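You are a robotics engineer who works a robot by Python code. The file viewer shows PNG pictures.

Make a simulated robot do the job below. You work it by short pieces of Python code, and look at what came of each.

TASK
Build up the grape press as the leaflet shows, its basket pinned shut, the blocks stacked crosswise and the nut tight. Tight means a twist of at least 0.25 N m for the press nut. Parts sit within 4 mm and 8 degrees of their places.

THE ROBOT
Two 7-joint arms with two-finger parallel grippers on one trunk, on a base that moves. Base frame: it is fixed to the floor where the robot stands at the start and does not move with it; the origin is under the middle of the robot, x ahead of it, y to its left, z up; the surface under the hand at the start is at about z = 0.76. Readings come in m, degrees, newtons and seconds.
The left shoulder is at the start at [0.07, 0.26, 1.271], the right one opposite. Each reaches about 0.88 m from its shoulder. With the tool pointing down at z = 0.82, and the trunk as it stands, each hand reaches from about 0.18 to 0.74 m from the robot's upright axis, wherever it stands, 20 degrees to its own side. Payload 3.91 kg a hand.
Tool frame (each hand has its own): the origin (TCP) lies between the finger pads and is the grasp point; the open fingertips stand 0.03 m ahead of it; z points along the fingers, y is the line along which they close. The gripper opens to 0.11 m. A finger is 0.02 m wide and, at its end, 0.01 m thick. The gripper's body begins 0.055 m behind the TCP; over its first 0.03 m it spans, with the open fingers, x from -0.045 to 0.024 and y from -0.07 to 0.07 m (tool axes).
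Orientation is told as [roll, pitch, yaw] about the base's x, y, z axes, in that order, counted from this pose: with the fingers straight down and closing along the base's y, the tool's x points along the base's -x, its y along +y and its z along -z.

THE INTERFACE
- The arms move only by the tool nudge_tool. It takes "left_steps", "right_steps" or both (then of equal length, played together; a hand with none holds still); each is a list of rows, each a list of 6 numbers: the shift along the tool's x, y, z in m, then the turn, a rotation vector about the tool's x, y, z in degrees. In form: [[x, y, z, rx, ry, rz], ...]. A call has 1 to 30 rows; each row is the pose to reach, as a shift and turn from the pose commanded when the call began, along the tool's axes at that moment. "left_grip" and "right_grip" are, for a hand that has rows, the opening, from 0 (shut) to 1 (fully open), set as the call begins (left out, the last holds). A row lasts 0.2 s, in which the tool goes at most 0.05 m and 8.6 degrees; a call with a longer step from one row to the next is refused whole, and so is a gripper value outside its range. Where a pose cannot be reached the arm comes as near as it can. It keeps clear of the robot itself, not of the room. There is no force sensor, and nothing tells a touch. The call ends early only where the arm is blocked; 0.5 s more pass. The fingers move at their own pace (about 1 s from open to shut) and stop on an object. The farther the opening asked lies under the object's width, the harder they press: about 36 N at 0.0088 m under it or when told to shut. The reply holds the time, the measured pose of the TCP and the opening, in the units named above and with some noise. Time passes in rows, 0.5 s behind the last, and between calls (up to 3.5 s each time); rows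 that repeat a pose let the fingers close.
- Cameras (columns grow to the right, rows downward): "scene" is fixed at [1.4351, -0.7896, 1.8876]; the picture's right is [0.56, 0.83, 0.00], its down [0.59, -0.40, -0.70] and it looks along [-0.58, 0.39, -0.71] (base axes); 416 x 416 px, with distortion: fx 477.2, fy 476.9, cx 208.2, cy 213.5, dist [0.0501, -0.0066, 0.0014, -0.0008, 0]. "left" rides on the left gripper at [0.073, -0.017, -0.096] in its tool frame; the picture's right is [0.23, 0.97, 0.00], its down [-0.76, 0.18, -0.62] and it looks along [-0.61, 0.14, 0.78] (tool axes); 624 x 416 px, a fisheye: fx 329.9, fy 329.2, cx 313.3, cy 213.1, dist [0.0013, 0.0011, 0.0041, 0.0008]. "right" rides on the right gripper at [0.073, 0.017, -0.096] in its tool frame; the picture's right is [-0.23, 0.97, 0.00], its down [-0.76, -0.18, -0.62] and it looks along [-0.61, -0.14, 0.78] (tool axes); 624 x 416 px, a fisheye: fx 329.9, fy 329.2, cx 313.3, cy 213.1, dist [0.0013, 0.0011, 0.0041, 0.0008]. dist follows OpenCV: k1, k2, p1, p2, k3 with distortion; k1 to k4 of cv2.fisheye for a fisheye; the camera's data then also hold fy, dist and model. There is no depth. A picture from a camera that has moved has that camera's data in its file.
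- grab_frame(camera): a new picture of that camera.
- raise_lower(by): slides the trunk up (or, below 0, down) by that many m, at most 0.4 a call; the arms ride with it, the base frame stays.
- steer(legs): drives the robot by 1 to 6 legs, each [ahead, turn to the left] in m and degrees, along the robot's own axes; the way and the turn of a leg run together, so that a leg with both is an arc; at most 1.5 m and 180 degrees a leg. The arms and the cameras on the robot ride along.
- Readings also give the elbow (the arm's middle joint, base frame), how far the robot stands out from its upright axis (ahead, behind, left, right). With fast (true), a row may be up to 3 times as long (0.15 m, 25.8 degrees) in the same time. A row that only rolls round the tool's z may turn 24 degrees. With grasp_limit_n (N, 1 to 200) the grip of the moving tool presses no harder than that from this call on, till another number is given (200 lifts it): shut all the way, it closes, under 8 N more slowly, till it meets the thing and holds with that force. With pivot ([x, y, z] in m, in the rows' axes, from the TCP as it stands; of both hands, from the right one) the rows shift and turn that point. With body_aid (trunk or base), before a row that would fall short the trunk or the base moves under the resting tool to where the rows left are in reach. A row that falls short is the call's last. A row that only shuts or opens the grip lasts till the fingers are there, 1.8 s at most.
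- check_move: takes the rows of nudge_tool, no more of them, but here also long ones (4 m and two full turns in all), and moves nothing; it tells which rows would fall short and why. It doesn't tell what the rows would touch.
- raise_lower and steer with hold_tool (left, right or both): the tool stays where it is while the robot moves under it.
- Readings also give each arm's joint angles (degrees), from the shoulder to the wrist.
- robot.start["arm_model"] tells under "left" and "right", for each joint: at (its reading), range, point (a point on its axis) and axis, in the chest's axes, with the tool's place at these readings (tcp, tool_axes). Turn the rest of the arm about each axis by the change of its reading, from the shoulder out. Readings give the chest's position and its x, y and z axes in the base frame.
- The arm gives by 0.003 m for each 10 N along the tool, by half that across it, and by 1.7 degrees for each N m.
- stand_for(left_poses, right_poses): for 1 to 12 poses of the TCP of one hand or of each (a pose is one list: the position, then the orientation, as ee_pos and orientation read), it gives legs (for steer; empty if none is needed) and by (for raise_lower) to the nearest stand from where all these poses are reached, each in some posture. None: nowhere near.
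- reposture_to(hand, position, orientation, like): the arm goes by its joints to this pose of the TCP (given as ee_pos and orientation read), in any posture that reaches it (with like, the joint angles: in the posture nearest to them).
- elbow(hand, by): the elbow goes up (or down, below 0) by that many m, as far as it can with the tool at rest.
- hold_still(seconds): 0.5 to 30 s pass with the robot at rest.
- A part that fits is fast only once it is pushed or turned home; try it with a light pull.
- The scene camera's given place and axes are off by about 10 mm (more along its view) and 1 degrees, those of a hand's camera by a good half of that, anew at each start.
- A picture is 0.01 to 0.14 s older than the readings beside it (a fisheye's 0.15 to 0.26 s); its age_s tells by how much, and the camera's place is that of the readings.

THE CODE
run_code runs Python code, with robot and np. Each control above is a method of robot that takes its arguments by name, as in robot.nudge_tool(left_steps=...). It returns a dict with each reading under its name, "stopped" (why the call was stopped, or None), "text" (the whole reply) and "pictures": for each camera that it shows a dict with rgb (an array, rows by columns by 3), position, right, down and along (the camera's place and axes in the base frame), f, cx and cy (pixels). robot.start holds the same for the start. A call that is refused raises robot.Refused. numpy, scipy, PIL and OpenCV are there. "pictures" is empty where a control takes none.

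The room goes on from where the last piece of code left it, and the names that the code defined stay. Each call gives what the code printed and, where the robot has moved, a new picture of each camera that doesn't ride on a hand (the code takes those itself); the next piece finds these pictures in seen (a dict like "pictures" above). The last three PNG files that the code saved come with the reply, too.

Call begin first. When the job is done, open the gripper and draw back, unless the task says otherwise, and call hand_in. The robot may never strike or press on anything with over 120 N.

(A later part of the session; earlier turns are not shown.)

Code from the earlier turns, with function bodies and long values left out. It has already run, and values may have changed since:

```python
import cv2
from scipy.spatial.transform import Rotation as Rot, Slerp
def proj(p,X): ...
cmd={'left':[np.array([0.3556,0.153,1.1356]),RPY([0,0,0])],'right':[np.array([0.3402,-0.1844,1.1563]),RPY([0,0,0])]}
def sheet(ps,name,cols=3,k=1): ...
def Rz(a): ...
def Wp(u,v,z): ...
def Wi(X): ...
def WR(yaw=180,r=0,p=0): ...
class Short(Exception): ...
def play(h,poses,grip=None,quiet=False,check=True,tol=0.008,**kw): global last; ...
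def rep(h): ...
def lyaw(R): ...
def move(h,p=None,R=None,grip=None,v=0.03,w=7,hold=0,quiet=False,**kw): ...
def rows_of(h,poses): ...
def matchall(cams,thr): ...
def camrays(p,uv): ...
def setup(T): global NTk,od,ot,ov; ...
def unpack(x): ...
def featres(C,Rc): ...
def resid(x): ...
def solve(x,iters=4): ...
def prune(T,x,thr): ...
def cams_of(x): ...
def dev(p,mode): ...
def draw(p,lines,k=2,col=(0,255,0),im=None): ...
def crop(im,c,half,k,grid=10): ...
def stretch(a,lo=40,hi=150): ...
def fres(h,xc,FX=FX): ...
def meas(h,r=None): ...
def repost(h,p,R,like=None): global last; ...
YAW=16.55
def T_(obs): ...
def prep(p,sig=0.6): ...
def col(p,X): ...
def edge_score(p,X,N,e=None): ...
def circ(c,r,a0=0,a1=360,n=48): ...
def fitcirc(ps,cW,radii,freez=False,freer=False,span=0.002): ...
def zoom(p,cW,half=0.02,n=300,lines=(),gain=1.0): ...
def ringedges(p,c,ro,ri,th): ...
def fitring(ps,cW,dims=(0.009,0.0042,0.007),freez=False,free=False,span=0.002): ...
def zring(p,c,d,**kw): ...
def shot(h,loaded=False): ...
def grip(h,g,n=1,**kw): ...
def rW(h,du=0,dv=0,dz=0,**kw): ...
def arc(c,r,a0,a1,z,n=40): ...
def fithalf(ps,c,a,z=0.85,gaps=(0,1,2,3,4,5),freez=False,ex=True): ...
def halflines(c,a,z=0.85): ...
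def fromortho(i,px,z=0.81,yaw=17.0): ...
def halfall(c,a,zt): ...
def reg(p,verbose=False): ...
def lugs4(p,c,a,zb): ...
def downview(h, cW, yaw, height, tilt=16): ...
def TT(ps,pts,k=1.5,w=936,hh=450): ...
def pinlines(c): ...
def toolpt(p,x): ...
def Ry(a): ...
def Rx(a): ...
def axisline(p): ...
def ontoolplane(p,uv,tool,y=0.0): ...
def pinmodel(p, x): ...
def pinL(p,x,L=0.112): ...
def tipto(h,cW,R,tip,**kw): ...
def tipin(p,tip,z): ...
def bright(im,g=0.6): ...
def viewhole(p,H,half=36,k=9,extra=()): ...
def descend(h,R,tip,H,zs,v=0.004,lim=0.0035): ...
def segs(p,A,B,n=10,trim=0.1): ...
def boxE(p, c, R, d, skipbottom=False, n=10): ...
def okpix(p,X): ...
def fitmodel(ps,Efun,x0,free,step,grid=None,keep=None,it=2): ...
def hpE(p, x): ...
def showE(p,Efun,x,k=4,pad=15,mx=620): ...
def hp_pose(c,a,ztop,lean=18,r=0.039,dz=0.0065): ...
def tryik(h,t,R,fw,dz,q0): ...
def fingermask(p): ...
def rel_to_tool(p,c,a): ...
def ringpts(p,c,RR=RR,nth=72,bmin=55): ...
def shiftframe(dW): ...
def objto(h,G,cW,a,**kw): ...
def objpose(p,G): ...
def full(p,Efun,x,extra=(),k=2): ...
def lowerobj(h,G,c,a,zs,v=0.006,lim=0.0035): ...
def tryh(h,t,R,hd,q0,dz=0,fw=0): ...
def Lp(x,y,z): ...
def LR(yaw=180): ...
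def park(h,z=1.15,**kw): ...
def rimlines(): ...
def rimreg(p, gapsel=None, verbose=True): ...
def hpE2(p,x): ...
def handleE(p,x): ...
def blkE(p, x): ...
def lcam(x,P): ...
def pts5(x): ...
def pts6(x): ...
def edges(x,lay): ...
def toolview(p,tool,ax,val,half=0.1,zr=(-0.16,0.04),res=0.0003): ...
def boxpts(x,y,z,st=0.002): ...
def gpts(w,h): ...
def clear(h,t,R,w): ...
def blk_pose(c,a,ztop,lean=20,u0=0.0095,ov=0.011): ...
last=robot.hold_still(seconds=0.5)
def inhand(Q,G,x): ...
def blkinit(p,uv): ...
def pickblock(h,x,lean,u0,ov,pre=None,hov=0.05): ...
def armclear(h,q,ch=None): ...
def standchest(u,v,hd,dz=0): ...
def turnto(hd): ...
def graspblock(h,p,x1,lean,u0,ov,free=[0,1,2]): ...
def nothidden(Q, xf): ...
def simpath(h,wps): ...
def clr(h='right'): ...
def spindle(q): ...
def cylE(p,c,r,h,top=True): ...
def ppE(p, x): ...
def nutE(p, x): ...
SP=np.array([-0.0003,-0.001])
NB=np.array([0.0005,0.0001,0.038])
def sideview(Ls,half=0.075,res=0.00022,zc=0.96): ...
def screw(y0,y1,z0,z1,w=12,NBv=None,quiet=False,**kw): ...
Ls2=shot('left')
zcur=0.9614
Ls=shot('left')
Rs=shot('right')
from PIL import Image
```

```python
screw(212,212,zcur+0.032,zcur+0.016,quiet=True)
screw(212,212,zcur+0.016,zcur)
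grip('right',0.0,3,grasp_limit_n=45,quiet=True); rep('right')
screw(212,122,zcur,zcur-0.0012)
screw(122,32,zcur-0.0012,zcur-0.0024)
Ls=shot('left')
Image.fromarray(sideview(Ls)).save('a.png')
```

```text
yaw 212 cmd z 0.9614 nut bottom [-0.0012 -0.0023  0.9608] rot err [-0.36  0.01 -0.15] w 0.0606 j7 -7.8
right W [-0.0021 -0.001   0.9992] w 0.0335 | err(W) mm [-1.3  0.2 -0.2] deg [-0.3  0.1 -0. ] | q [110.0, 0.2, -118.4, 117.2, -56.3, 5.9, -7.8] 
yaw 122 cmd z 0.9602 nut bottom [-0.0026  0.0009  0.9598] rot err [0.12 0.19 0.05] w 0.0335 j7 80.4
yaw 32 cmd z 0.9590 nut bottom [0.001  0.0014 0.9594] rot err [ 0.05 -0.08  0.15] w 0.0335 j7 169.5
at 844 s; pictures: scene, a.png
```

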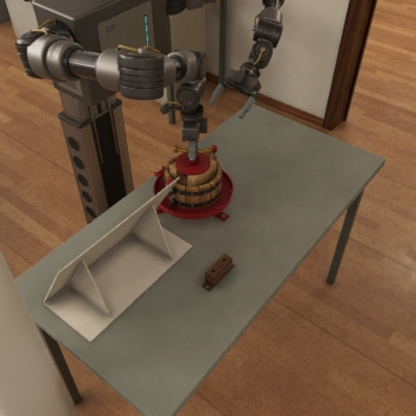

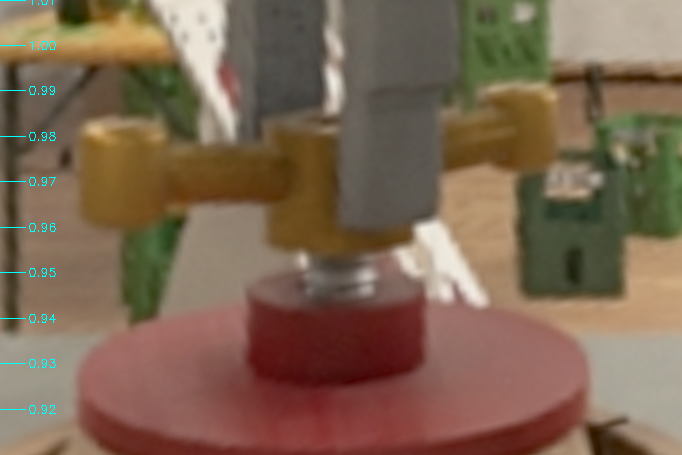

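```python
def back(z,y_from=32,y_to=212):
    grip('right',0.55,3,quiet=True)
    rW('right',dz=0.032,v=0.016,quiet=True)
    screw(y_from,y_to,z+0.032,z+0.032,w=20,quiet=True)
def down_grip(z,y=212,F=45):
    screw(y,y,z+0.032,z+0.016,quiet=True)
    screw(y,y,z+0.016,z,quiet=True)
    grip('right',0.0,3,grasp_limit_n=F,quiet=True); rep('right')
zcur=0.9593
ims=[]
for i in range(3):
    back(zcur)
    Rs=shot('right'); Ls=shot('left'); ims.append(sideview(Ls))
    down_grip(zcur)
    screw(212,122,zcur,zcur-0.001)
    z,e=screw(122,32,zcur-0.001,zcur-0.002)
    zcur-=0.002
    if abs(e)>0.5: break
Ls=shot('left'); ims.append(sideview(Ls))
Image.fromarray(np.vstack([np.hstack(ims[:2]),np.hstack(ims[2:4])])).save('a.png')
Image.fromarray(Rs['rgb']).save('b.png')
```

```text
right W [-0.0007  0.0008  0.9965] w 0.0336 | err(W) mm [ 0.1  2.  -0.8] deg [-0.1  0.   0.1] | q [108.6, 0.5, -117.2, 116.5, -58.1, 5.4, -8.5] 
yaw 122 cmd z 0.9583 nut bottom [-0.0007 -0.0002  0.9587] rot err [ 0.03  0.14 -0.25] w 0.0336 j7 80.6
yaw 32 cmd z 0.9573 nut bottom [-0.0004 -0.0005  0.9578] rot err [ 0.05 -0.08 -0.15] w 0.0336 j7 169.2
right W [-0.0017 -0.0003  0.9952] w 0.0336 | err(W) mm [-0.9  0.8 -0.1] deg [0.  0.  0.1] | q [108.7, 0.5, -117.6, 116.8, -57.5, 5.2, -8.4] 
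yaw 122 cmd z 0.9563 nut bottom [-0.0013  0.0003  0.9564] rot err [0.17 0.11 0.05] w 0.0336 j7 80.2
yaw 32 cmd z 0.9553 nut bottom [0.0007 0.0005 0.9555] rot err [ 0.11 -0.17 -0.15] w 0.0336 j7 169.5
right W [-0.0009 -0.0006  0.9924] w 0.0335 | err(W) mm [-0.1  0.6 -0.9] deg [-0.2 -0.   0.1] | q [107.3, 0.7, -116.4, 116.0, -59.5, 4.9, -9.0] 
yaw 122 cmd z 0.9543 nut bottom [ 0.0004 -0.0008  0.9534] rot err [-0.05  0.08 -0.15] w 0.0335 j7 80.0
yaw 32 cmd z 0.9533 nut bottom [-0.0012 -0.0013  0.9535] rot err [ 0.03  0.14 -0.05] w 0.0335 j7 168.8
at 877 s; pictures: scene, a.png, b.png
```

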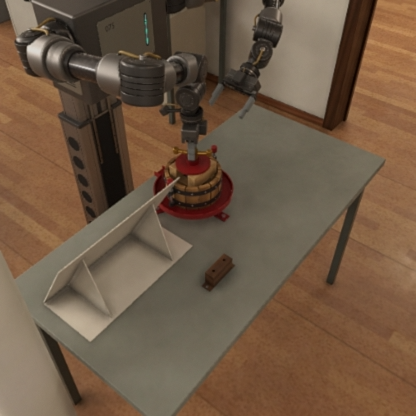

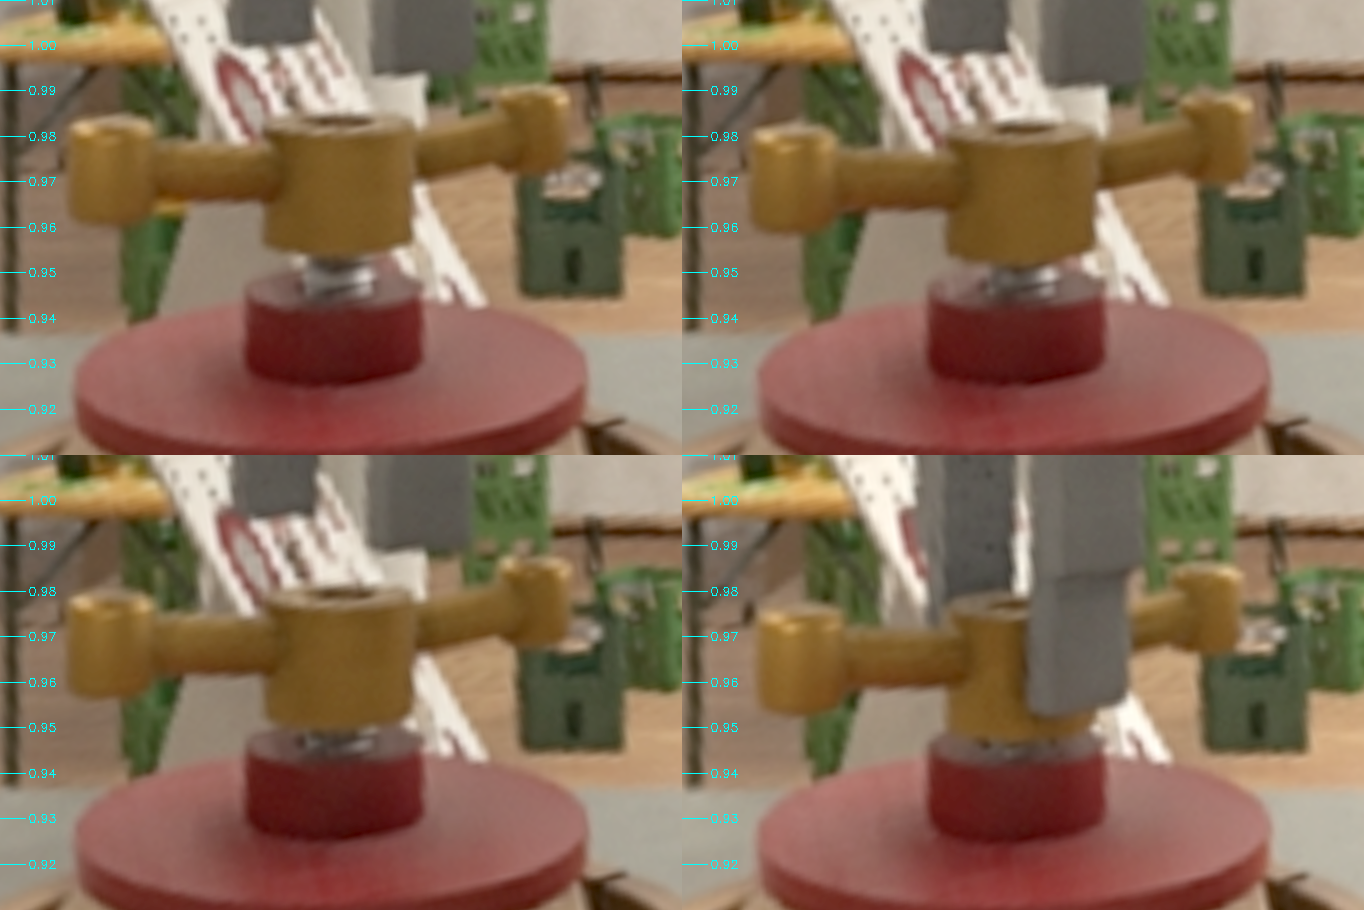

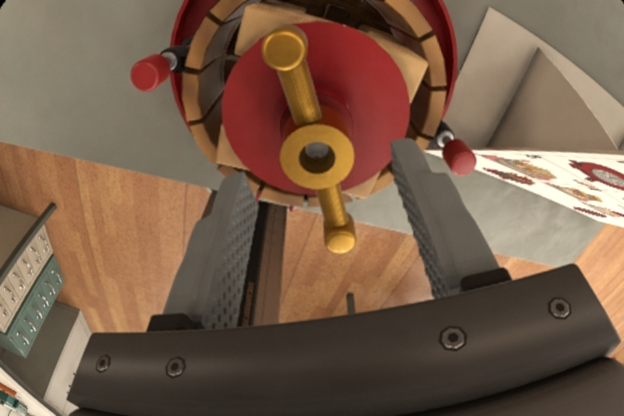

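```python
ims=[]
back(zcur)
Ls=shot('left'); ims.append(sideview(Ls))
down_grip(zcur)
for k in range(3):
    z,e=screw(212-60*k,212-60*(k+1),zcur-0.002*k/3,zcur-0.002*(k+1)/3)
    if abs(e)>0.55: print('resist'); break
else:
    zcur-=0.002
    back(zcur)
Ls=shot('left'); ims.append(sideview(Ls))
Image.fromarray(np.hstack(ims)).save('a.png')
print(zcur)
```

```text
right W [-0.0013  0.0004  0.9905] w 0.0335 | err(W) mm [-0.6  1.6 -0.8] deg [0.1 0.1 0.1] | q [108.7, 0.2, -118.7, 116.6, -56.3, 4.7, -8.6] 
yaw 152 cmd z 0.9526 nut bottom [-0.     -0.0003  0.9517] rot err [ 0.09 -0.05  0.05] w 0.0335 j7 50.8
yaw 92 cmd z 0.9520 nut bottom [ 0.0009 -0.0009  0.951 ] rot err [ 0.   -0.1  -0.05] w 0.0335 j7 110.1
yaw 32 cmd z 0.9513 nut bottom [-0.0013  0.0007  0.9515] rot err [-0.08 -0.05 -0.25] w 0.0335 j7 169.5
0.9513
at 892 s; pictures: scene, a.png
```

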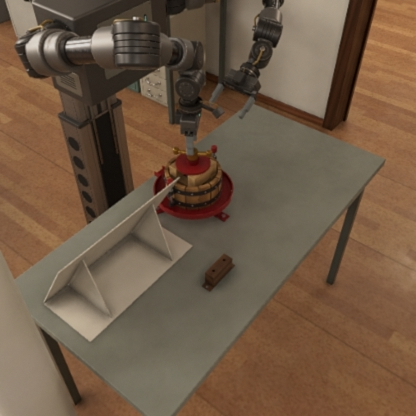

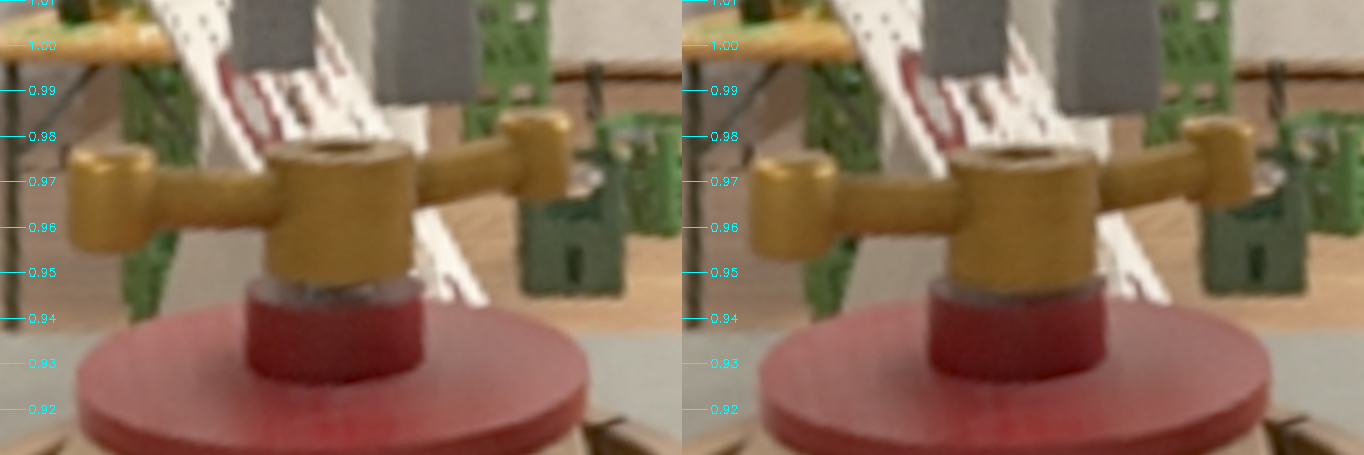

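```python
def nutang(p=None):
    # angle of the nut's arms against the tool's x, from the gold pixels in the hand picture
    p=p or shot('right'); t,R=p['tool']
    hsv=cv2.cvtColor(p['rgb'],cv2.COLOR_RGB2HSV)
    gold=((hsv[...,0]>=14)&(hsv[...,0]<=28)&(hsv[...,1]>150)&(hsv[...,2]>70)).astype(np.float32)
    angs=np.arange(-40,40.01,0.25); sc=[]
    rr,ww=np.meshgrid(np.arange(0.024,0.044,0.001),np.arange(-0.005,0.0051,0.0005))
    for a in np.radians(angs):
        X=np.stack([NB[0]+rr*np.cos(a)-ww*np.sin(a),NB[1]+rr*np.sin(a)+ww*np.cos(a),0*rr+NB[2]-0.0175],-1).reshape(-1,3)
        uv=proj(p,t+X@R.T).astype(np.float32)
        sc.append(cv2.remap(gold,uv[:,0:1],uv[:,1:2],cv2.INTER_LINEAR).mean())
    sc=np.array(sc); w=np.clip(sc-0.6*sc.max(),0,None)
    return round(float((w*angs).sum()/w.sum()),1),round(float(sc.max()),2),p
down_grip(zcur)
a0,s,p0=nutang(); print(a0,s)
y=212; zz=zcur
while y>32:
    z,e=screw(y,y-20,zz,zz-0.002/9,w=7); y-=20; zz-=0.002/9
    a,s,p=nutang(); print('   nut angle',a,s)
    if abs(e)>0.55 or abs(a-a0)>3: print('resist'); break
Ls=shot('left')
Image.fromarray(sideview(Ls)).save('a.png')
Image.fromarray(np.hstack([p0['rgb'],p['rgb']])).save('b.png')
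print(y,zz)
```

```text
right W [-0.0022 -0.001   0.9883] w 0.0335 | err(W) mm [-1.4  0.2 -1. ] deg [-0.2 -0.   0.1] | q [107.7, 0.2, -117.5, 116.3, -58.3, 4.6, -8.5] 
0.5 0.99
yaw 192 cmd z 0.9511 nut bottom [-0.002  -0.0007  0.9501] rot err [-0.1  -0.02  0.05] w 0.0335 j7 11.3
   nut angle 0.6 1.0
yaw 172 cmd z 0.9509 nut bottom [-0.0003  0.0004  0.9491] rot err [-0.01 -0.1  -0.05] w 0.0335 j7 30.9
   nut angle 0.6 1.0
yaw 152 cmd z 0.9506 nut bottom [-0.0004  0.0006  0.9489] rot err [-0.18  0.09  0.25] w 0.0335 j7 50.6
   nut angle 0.6 0.99
yaw 132 cmd z 0.9504 nut bottom [-0.0012  0.0006  0.9504] rot err [ 0.01  0.14 -0.15] w 0.0335 j7 70.2
   nut angle -1.0 0.81
yaw 112 cmd z 0.9502 nut bottom [-0.001   0.0009  0.9502] rot err [ 0.15  0.17 -0.15] w 0.0335 j7 89.8
   nut angle 0.7 1.0
yaw 92 cmd z 0.9500 nut bottom [0.0001 0.0007 0.9479] rot err [0.3  0.01 0.05] w 0.0335 j7 109.3
   nut angle 0.6 1.0
yaw 72 cmd z 0.9497 nut bottom [0.0003 0.0006 0.9477] rot err [ 0.32  0.   -0.05] w 0.0335 j7 129.2
   nut angle 0.7 1.0
yaw 52 cmd z 0.9495 nut bottom [-0.0009  0.0006  0.9491] rot err [ 0.08 -0.06 -0.15] w 0.0335 j7 149.0
   nut angle 0.7 1.0
yaw 32 cmd z 0.9493 nut bottom [-0.0008  0.0005  0.9489] rot err [0.22 0.02 0.05] w 0.0335 j7 168.6
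   nut angle 0.6 1.0
32 0.9492999999999999
at 904 s; pictures: scene, a.png, b.png
```

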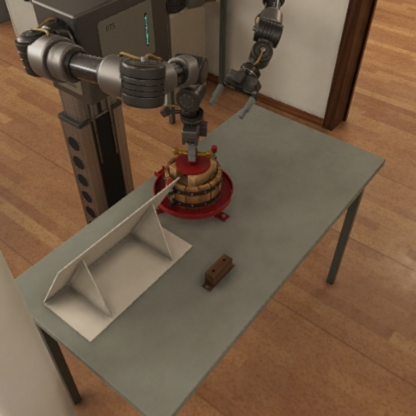

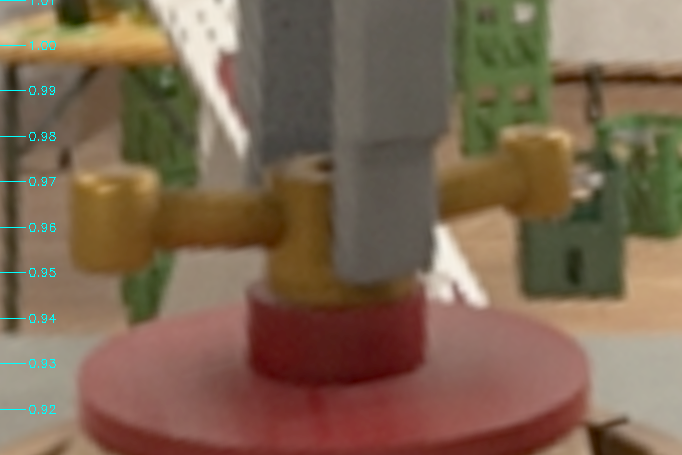

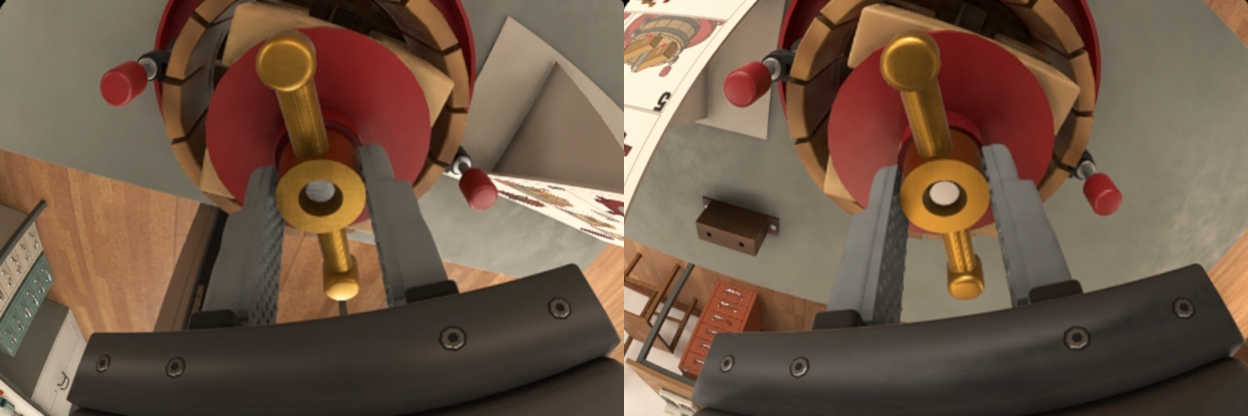

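```python
zcur=0.9496
back(zcur)
Ls0=shot('left')
down_grip(zcur)
a0,s,p0=nutang(); print(a0,s)
y=212; zz=zcur
while y>32:
    z,e=screw(y,y-10,zz,zz-0.002/18,w=5); y-=10; zz-=0.002/18
    a,s,p=nutang(); print('   nut angle',a,s)
    if abs(e)>0.5 or (abs(a-a0)>2.5 and s>0.9): print('resist'); break
Ls=shot('left')
Image.fromarray(np.hstack([sideview(Ls0),sideview(Ls)])).save('a.png')
Image.fromarray(np.hstack([p0['rgb'],p['rgb']])).save('b.png')
print(y,zz)
```

```text
right W [-0.0005 -0.0014  0.9865] w 0.0334 | err(W) mm [ 0.3 -0.2 -1.1] deg [-0.3  0.1 -0.1] | q [109.0, -0.6, -120.1, 116.1, -55.1, 4.9, -8.3] 
0.6 1.0
yaw 202 cmd z 0.9495 nut bottom [-0.0001 -0.0014  0.9484] rot err [-0.17  0.15  0.05] w 0.0334 j7 1.3
   nut angle 0.6 1.0
yaw 192 cmd z 0.9494 nut bottom [-0.0001 -0.0014  0.9482] rot err [-0.04  0.2   0.25] w 0.0334 j7 11.0
   nut angle 0.6 1.0
yaw 182 cmd z 0.9493 nut bottom [-0.0002 -0.0015  0.9481] rot err [-0.01  0.2   0.15] w 0.0334 j7 20.9
   nut angle 0.6 1.0
yaw 172 cmd z 0.9492 nut bottom [-0.0001 -0.0015  0.948 ] rot err [0.03 0.2  0.25] w 0.0334 j7 30.6
   nut angle 0.7 1.0
yaw 162 cmd z 0.9490 nut bottom [-0.0002 -0.0014  0.948 ] rot err [0.19 0.25 0.35] w 0.0334 j7 40.1
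   nut angle 0.6 1.0
yaw 152 cmd z 0.9489 nut bottom [0.0006 0.0002 0.9483] rot err [0.   0.22 0.75] w 0.0334 j7 49.7
   nut angle 0.5 0.99
resist
152 0.9489333333333336
at 916 s; pictures: scene, a.png, b.png
```

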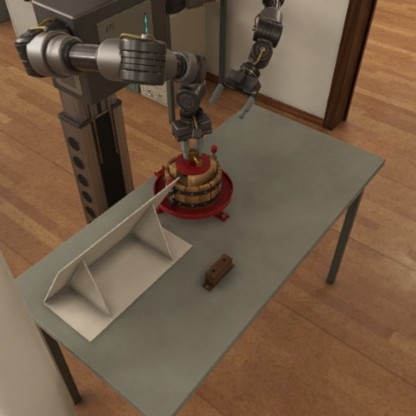

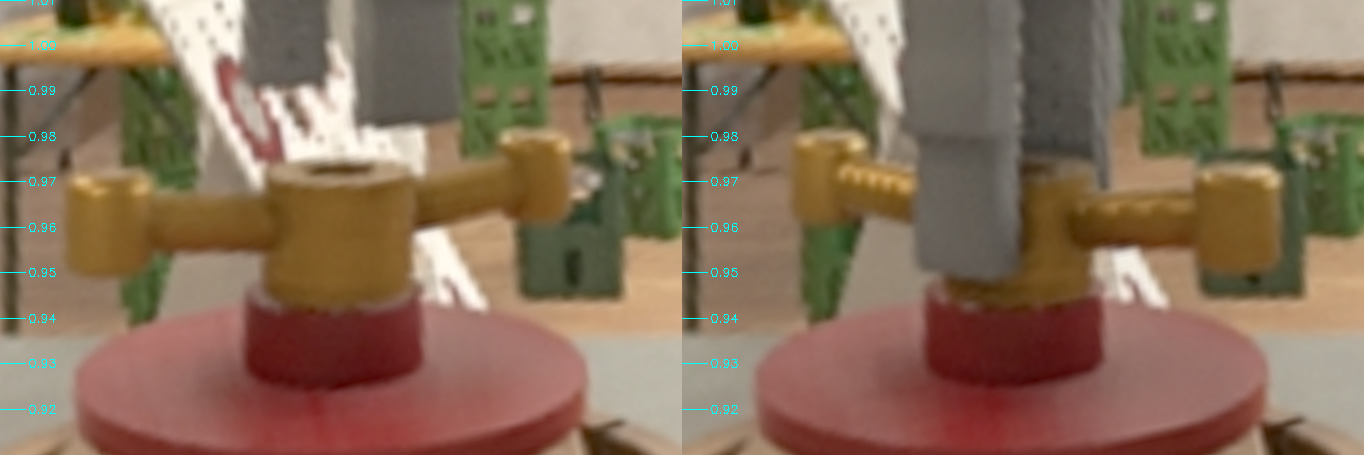

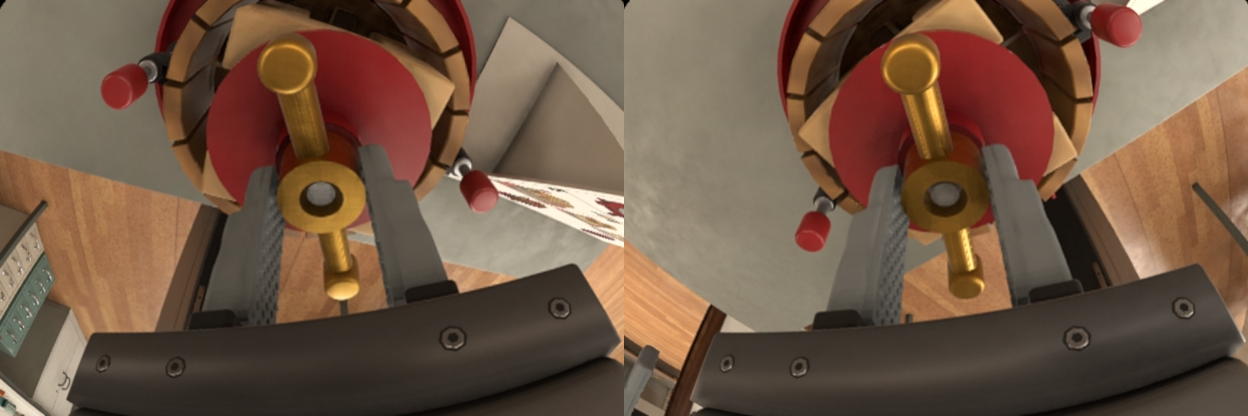

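```python
def twist(n=4):
    es=[]
    for i in range(n):
        play('right',[tuple(cmd['right'])],quiet=True,check=False)
        p,R=meas('right'); es.append((Rot.from_matrix(R@cmd['right'][1].T).as_rotvec(degrees=True)@Rz(YAW))[2])
    return np.round(es,2),round(float(np.mean(es)),2),last['right_joint angles'][6]
print(twist())
for k in range(2):
    z,e=screw(y,y-3,zz,zz-0.00003,w=3); y-=3; zz-=0.00003
    tw=twist(3); a,s,p=nutang(); print('   ',tw,'nut angle',a,s)
    if tw[1]>1.1 or abs(a-a0)>2.5: break
Image.fromarray(np.hstack([p0['rgb'],p['rgb']])).save('b.png')
print(y,zz)
```

```text
(array([0.75, 0.65, 0.65, 0.55]), 0.65, 49.8)
yaw 149 cmd z 0.9489 nut bottom [ 0.001  -0.0001  0.9483] rot err [-0.03  0.14  0.35] w 0.0334 j7 53.1
    (array([0.25, 0.25, 0.25]), 0.25, 53.3) nut angle -2.7 0.88
149 0.9489033333333337
at 919 s; pictures: scene, b.png
```

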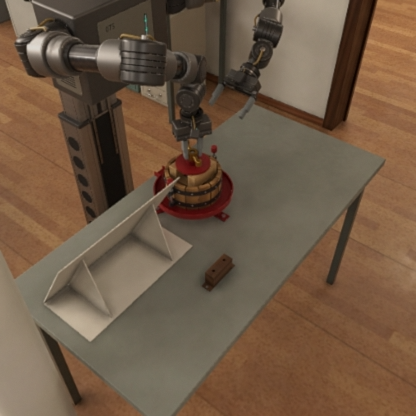

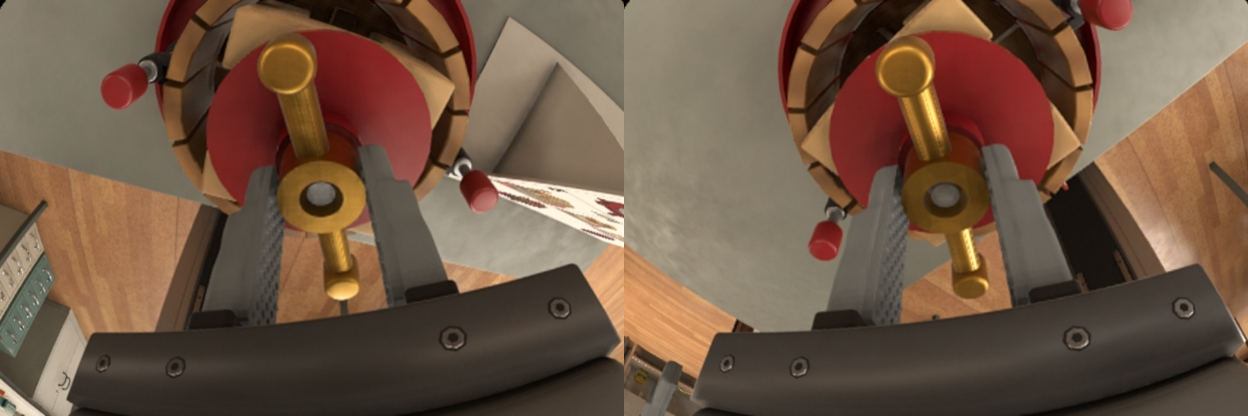

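```python
def knobang(p=None):
    p=p or shot('right'); t,R=p['tool']
    hsv=cv2.cvtColor(p['rgb'],cv2.COLOR_RGB2HSV)
    gold=((hsv[...,0]>=14)&(hsv[...,0]<=28)&(hsv[...,1]>165)&(hsv[...,2]>60)).astype(np.float32)
    angs=np.arange(-60,20.01,0.25); sc=[]
    rr,ww=np.meshgrid(np.arange(0.032,0.056,0.001),np.arange(-0.005,0.0051,0.0005))
    for a in np.radians(angs):
        X=np.stack([NB[0]+rr*np.cos(a)-ww*np.sin(a),NB[1]+rr*np.sin(a)+ww*np.cos(a),0*rr+NB[2]-0.0175-0.008*(rr>0.044)],-1).reshape(-1,3)
        uv=proj(p,t+X@R.T).astype(np.float32)
        sc.append(cv2.remap(gold,uv[:,0:1],uv[:,1:2],cv2.INTER_LINEAR).mean())
    sc=np.array(sc); w=np.clip(sc-0.6*sc.max(),0,None)
    return round(float((w*angs).sum()/w.sum()),1),round(float(sc.max()),2),p
print(knobang(p0)[:2],knobang(p)[:2])
for k in range(7):
    z,e=screw(y,y-3,zz,zz,w=3,quiet=True); y-=3
    a,s,p=knobang(); print(y,'twist',round(e,2),'j7',last['right_joint angles'][6],'w',last['right_gripper_width'],'knob',a,s,'nut yaw',round(y-a,1))
    if e>1.0: break
Image.fromarray(np.hstack([p0['rgb'],p['rgb']])).save('b.png')
```

```text
(0.9, 0.97) (-2.5, 0.91)
146 twist 0.55 j7 56.0 w 0.0335 knob -3.2 0.91 nut yaw 149.2
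143 twist 0.35 j7 59.1 w 0.0334 knob -7.2 0.89 nut yaw 150.2
140 twist 0.15 j7 62.3 w 0.0331 knob -10.9 0.89 nut yaw 150.9
137 twist -0.05 j7 65.4 w 0.0329 knob -13.7 0.9 nut yaw 150.7
134 twist 0.65 j7 67.7 w 0.0324 knob -15.6 0.9 nut yaw 149.6
131 twist 0.55 j7 70.7 w 0.0324 knob -15.7 0.91 nut yaw 146.7
128 twist 0.65 j7 73.8 w 0.0324 knob -16.0 0.89 nut yaw 144.0
at 923 s; pictures: scene, b.png
```

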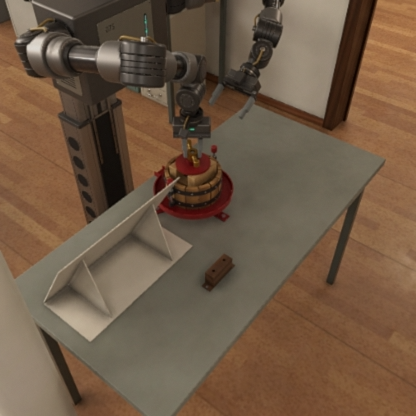

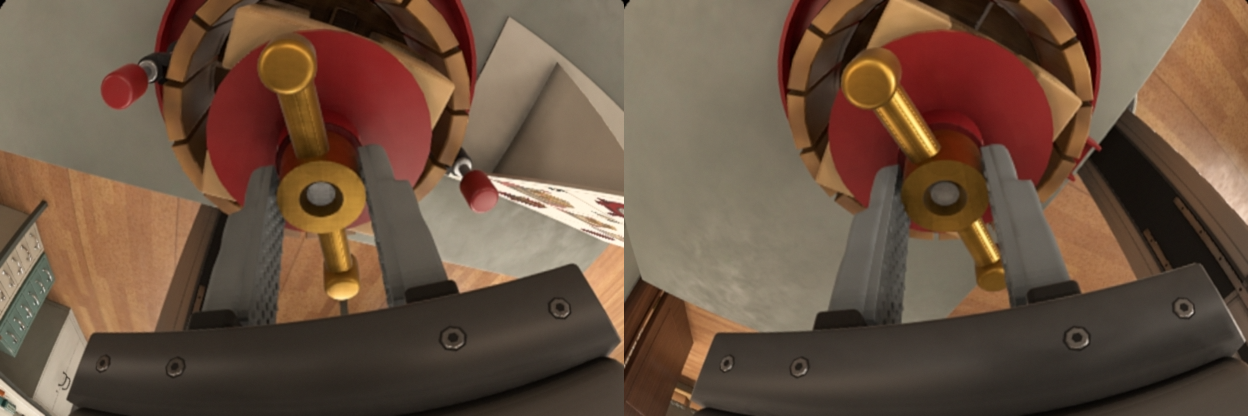

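```python
L1=shot('left')
print(twist(3))
A=Ls['rgb']; B=L1['rgb']
d=np.clip(np.abs(A.astype(int)-B.astype(int))*3,0,255).astype(np.uint8)
Image.fromarray(cv2.resize(np.vstack([np.hstack([A,B]),np.hstack([d,Ls0['rgb']])]),None,fx=1.25,fy=1.25,interpolation=cv2.INTER_CUBIC)).save('a.png')
```

```text
(array([0.55, 0.55, 0.45]), 0.52, 74.0)
at 924 s; pictures: scene, a.png
```

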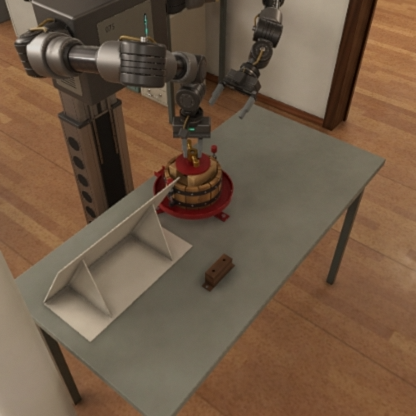

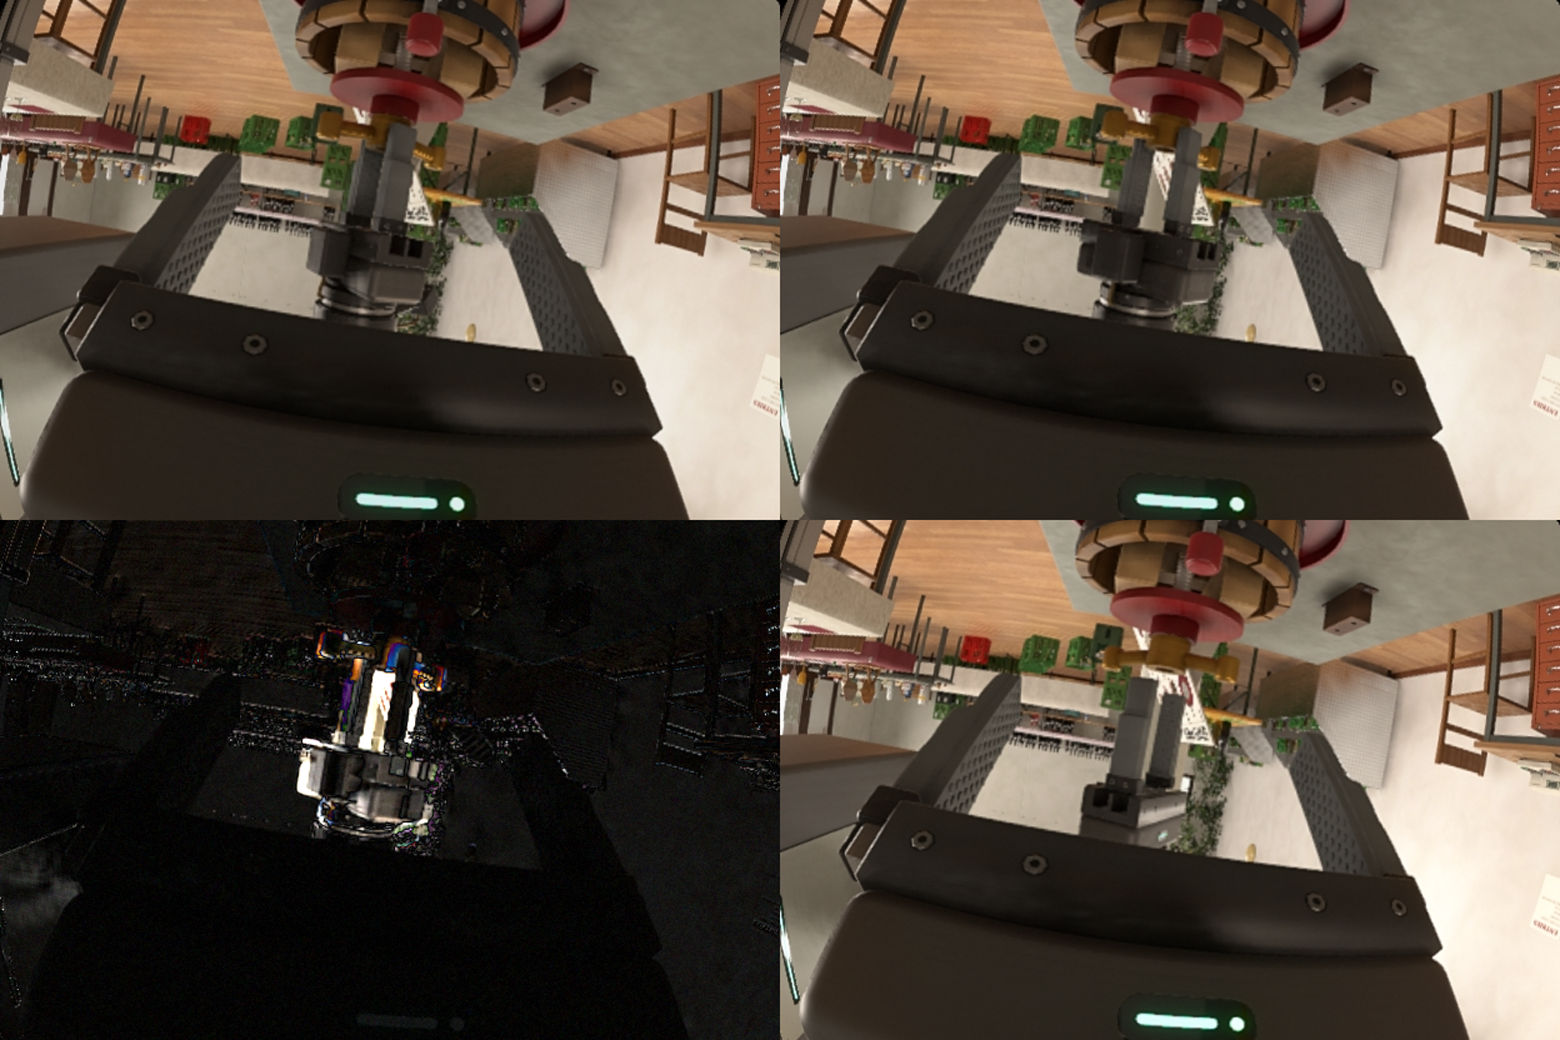

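```python
for k in range(8):
    z,e=screw(y,y-3,zz,zz-0.00003,w=3,quiet=True); y-=3; zz-=0.00003
    a,s,p=knobang(); print(y,'twist',round(e,2),'z',round(z,4),'j7',last['right_joint angles'][6],'w',last['right_gripper_width'],'knob',a,s,'nut yaw',round(y-a,1))
    if e>1.05 or a<-21: break
print(twist(3))
L2=shot('left')
A=Ls['rgb']; B=L2['rgb']
d=np.clip(np.abs(A.astype(int)-B.astype(int))*3,0,255).astype(np.uint8)
Image.fromarray(cv2.resize(np.hstack([B[:200,180:500],d[:200,180:500]]),None,fx=2.2,fy=2.2,interpolation=cv2.INTER_CUBIC)).save('a.png')
Image.fromarray(p['rgb']).save('b.png')
```

```text
125 twist 0.85 z 0.9487 j7 76.7 w 0.0324 knob -16.5 0.86 nut yaw 141.5
122 twist 0.95 z 0.9487 j7 79.6 w 0.0324 knob -16.5 0.88 nut yaw 138.5
119 twist 1.05 z 0.9487 j7 82.4 w 0.0324 knob -16.8 0.87 nut yaw 135.8
116 twist 1.15 z 0.9487 j7 85.2 w 0.0324 knob -16.9 0.88 nut yaw 132.9
(array([1.05, 1.05, 0.95]), 1.02, 85.5)
at 927 s; pictures: scene, a.png, b.png
```

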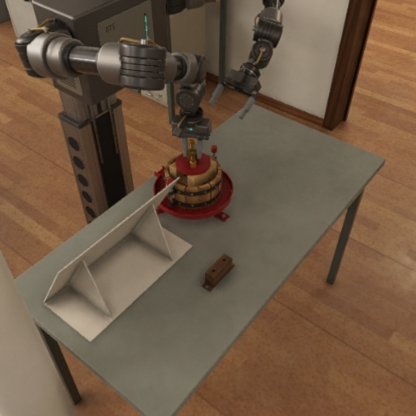

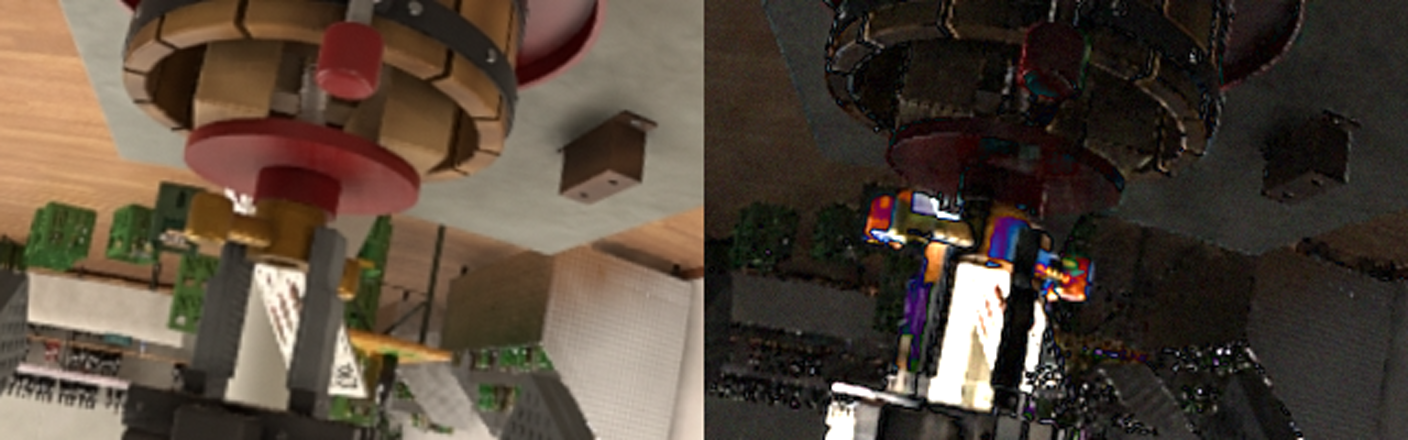

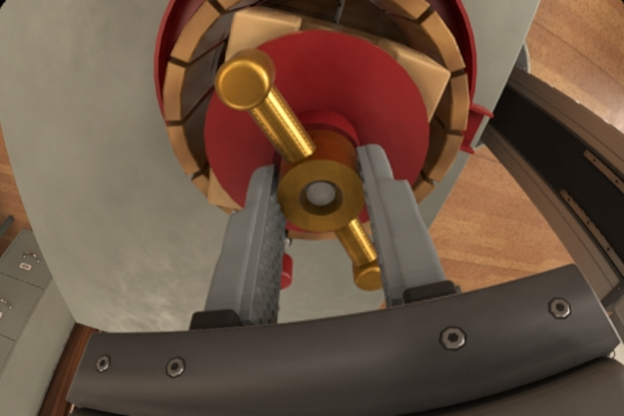

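```python
grip('right',0.45,3,quiet=True)
print('unloaded',twist(3)); a,s,p=knobang(); print('knob',a,s,'nut yaw',round(y-a,1))
rW('right',dz=0.045,v=0.012,quiet=True); rep('right')
L3=shot('left'); R3=shot('right')
Image.fromarray(sideview(L3)).save('a.png')
Image.fromarray(np.hstack([p['rgb'],R3['rgb']])).save('b.png')
```

```text
unloaded (array([-0.25, -0.15, -0.15]), -0.18, 86.5)
knob -18.1 0.88 nut yaw 134.1
right W [-0.0006 -0.0009  1.0331] w 0.0496 | err(W) mm [-0.1 -0.4  1.3] deg [ 0.  -0.1 -0.1] | q [109.4, 3.2, -109.9, 117.7, -64.5, 8.7, 87.8]
at 931 s; pictures: scene, a.png, b.png
```

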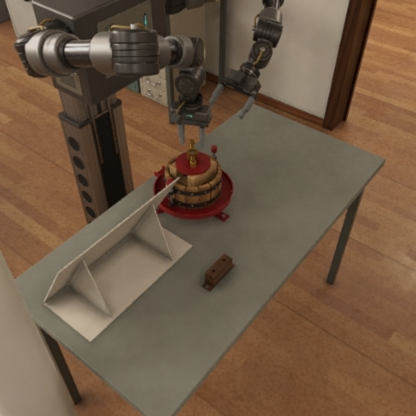

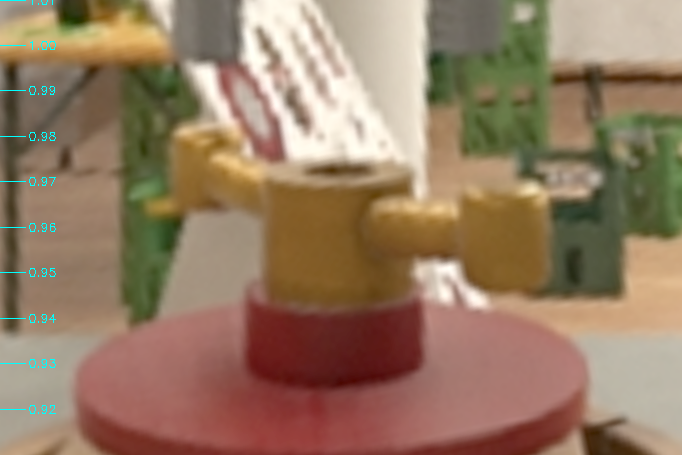

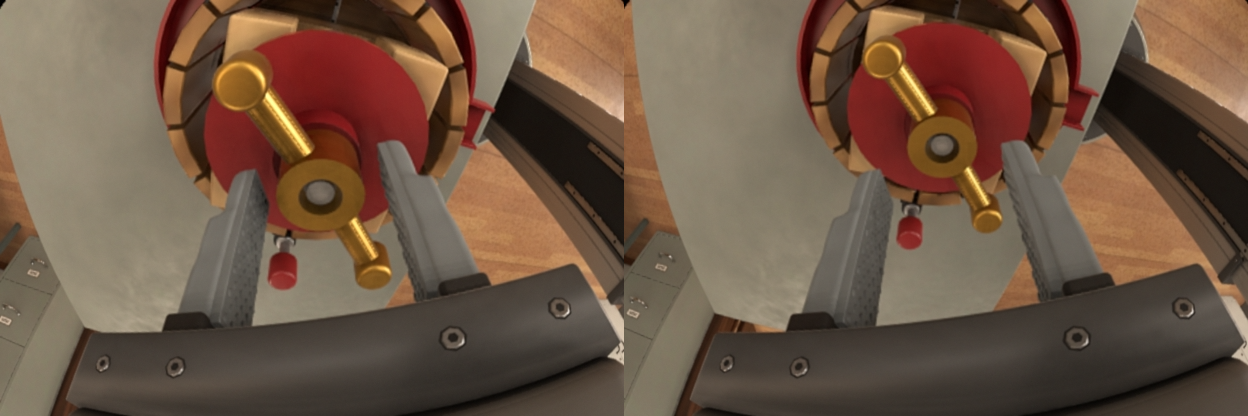

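```python
grip('right',1.0,1,quiet=True)
views=[]
yy=116
for y2 in (90,180,270,350):
    screw(yy,y2,0.9487+0.05,0.9487+0.05,w=15,quiet=True); yy=y2
    robot.hold_still(seconds=0.5)
    views.append(shot('right'))
Image.fromarray(np.vstack([np.hstack([v['rgb'] for v in views[:2]]),np.hstack([v['rgb'] for v in views[2:]])])).save('a.png')
rep('right')
```

```text
Traceback (most recent call last):
  File "code147", line 5, in <module>
    screw(yy,y2,0.9487+0.05,0.9487+0.05,w=15,quiet=True); yy=y2
    ~~~~~^^^^^^^^^^^^^^^^^^^^^^^^^^^^^^^^^^^^^^^^^^^^^^^
  File "code132", line 7, in screw
    play('right',ps+[ps[-1]],quiet=True,tol=0.012,**kw)
    ~~~~^^^^^^^^^^^^^^^^^^^^^^^^^^^^^^^^^^^^^^^^^^^^^^^
  File "code24", line 16, in play
    last=robot.nudge_tool(**a,**kw)
Refused: row 1 steps farther than a row can; nothing moved
at 932 s; pictures: scene
```

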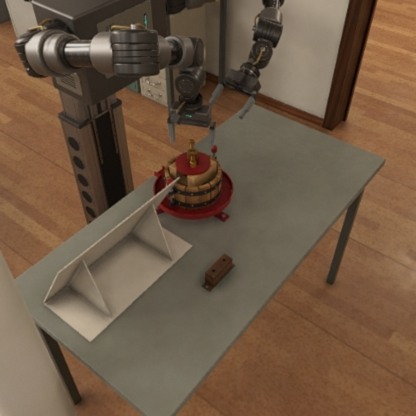

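```python
screw(116,116,0.9987,0.9987,quiet=True)
views=[]
yy=116
for y2 in (90,180,270,350):
    screw(yy,y2,0.9987,0.9987,w=15,quiet=True); yy=y2
    play('right',[tuple(cmd['right'])],quiet=True,check=False)
    views.append(shot('right'))
Image.fromarray(np.vstack([np.hstack([v['rgb'] for v in views[:2]]),np.hstack([v['rgb'] for v in views[2:]])])).save('a.png')
rep('right')
```

```text
right W [0.0004 0.0003 1.0363] w 0.1097 | err(W) mm [ 0.2  1.5 -0.4] deg [0. 0. 0.] | q [119.9, -1.6, -123.0, 118.5, -47.4, 12.0, -143.8]
at 939 s; pictures: scene, a.png
```

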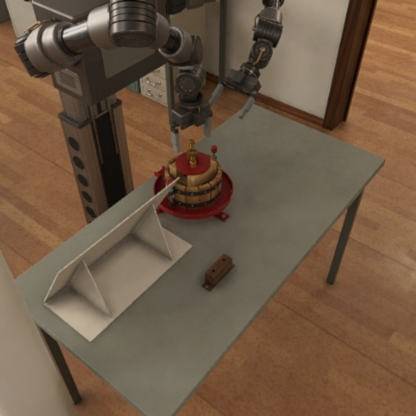

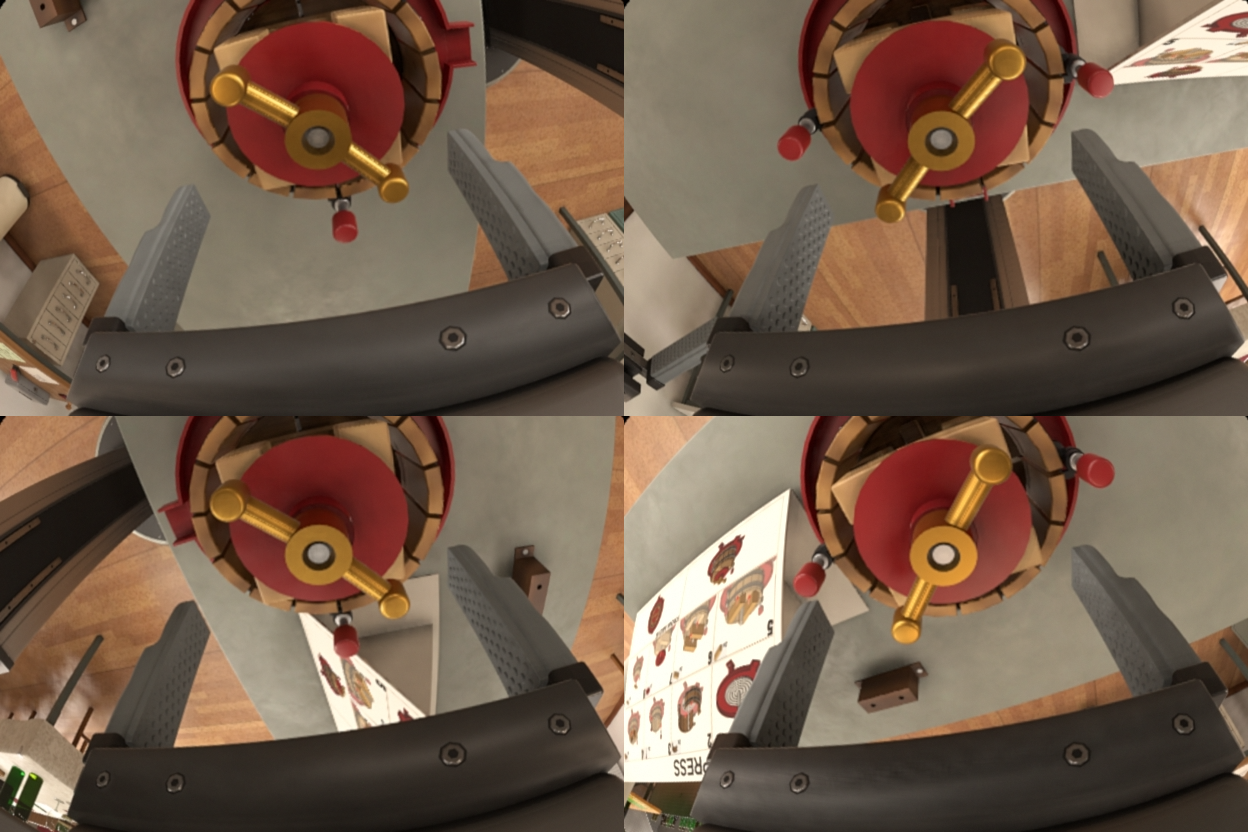

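```python
ims=[]
for v in views:
    q=v
    L=[]
    for u0 in (0.038,-0.038):
        c=[(u0-0.015,-0.0548),(u0+0.015,-0.0548),(u0+0.015,0.0548),(u0-0.015,0.0548),(u0-0.015,-0.0548)]
        L.append(np.array([Wp(a,b,0.9245) for a,b in c]))
    t=np.radians(np.arange(0,361,5))
    L.append(np.array([Wp(0.080*np.cos(a),0.080*np.sin(a),0.901) for a in t]))
    ims.append(zoom(q,np.array([0,0,0.9245]),0.11,600,lines=L,gain=1.2))
sheet(ims,'a.png',cols=2)
```

```text
at 939 s; pictures: a.png
```

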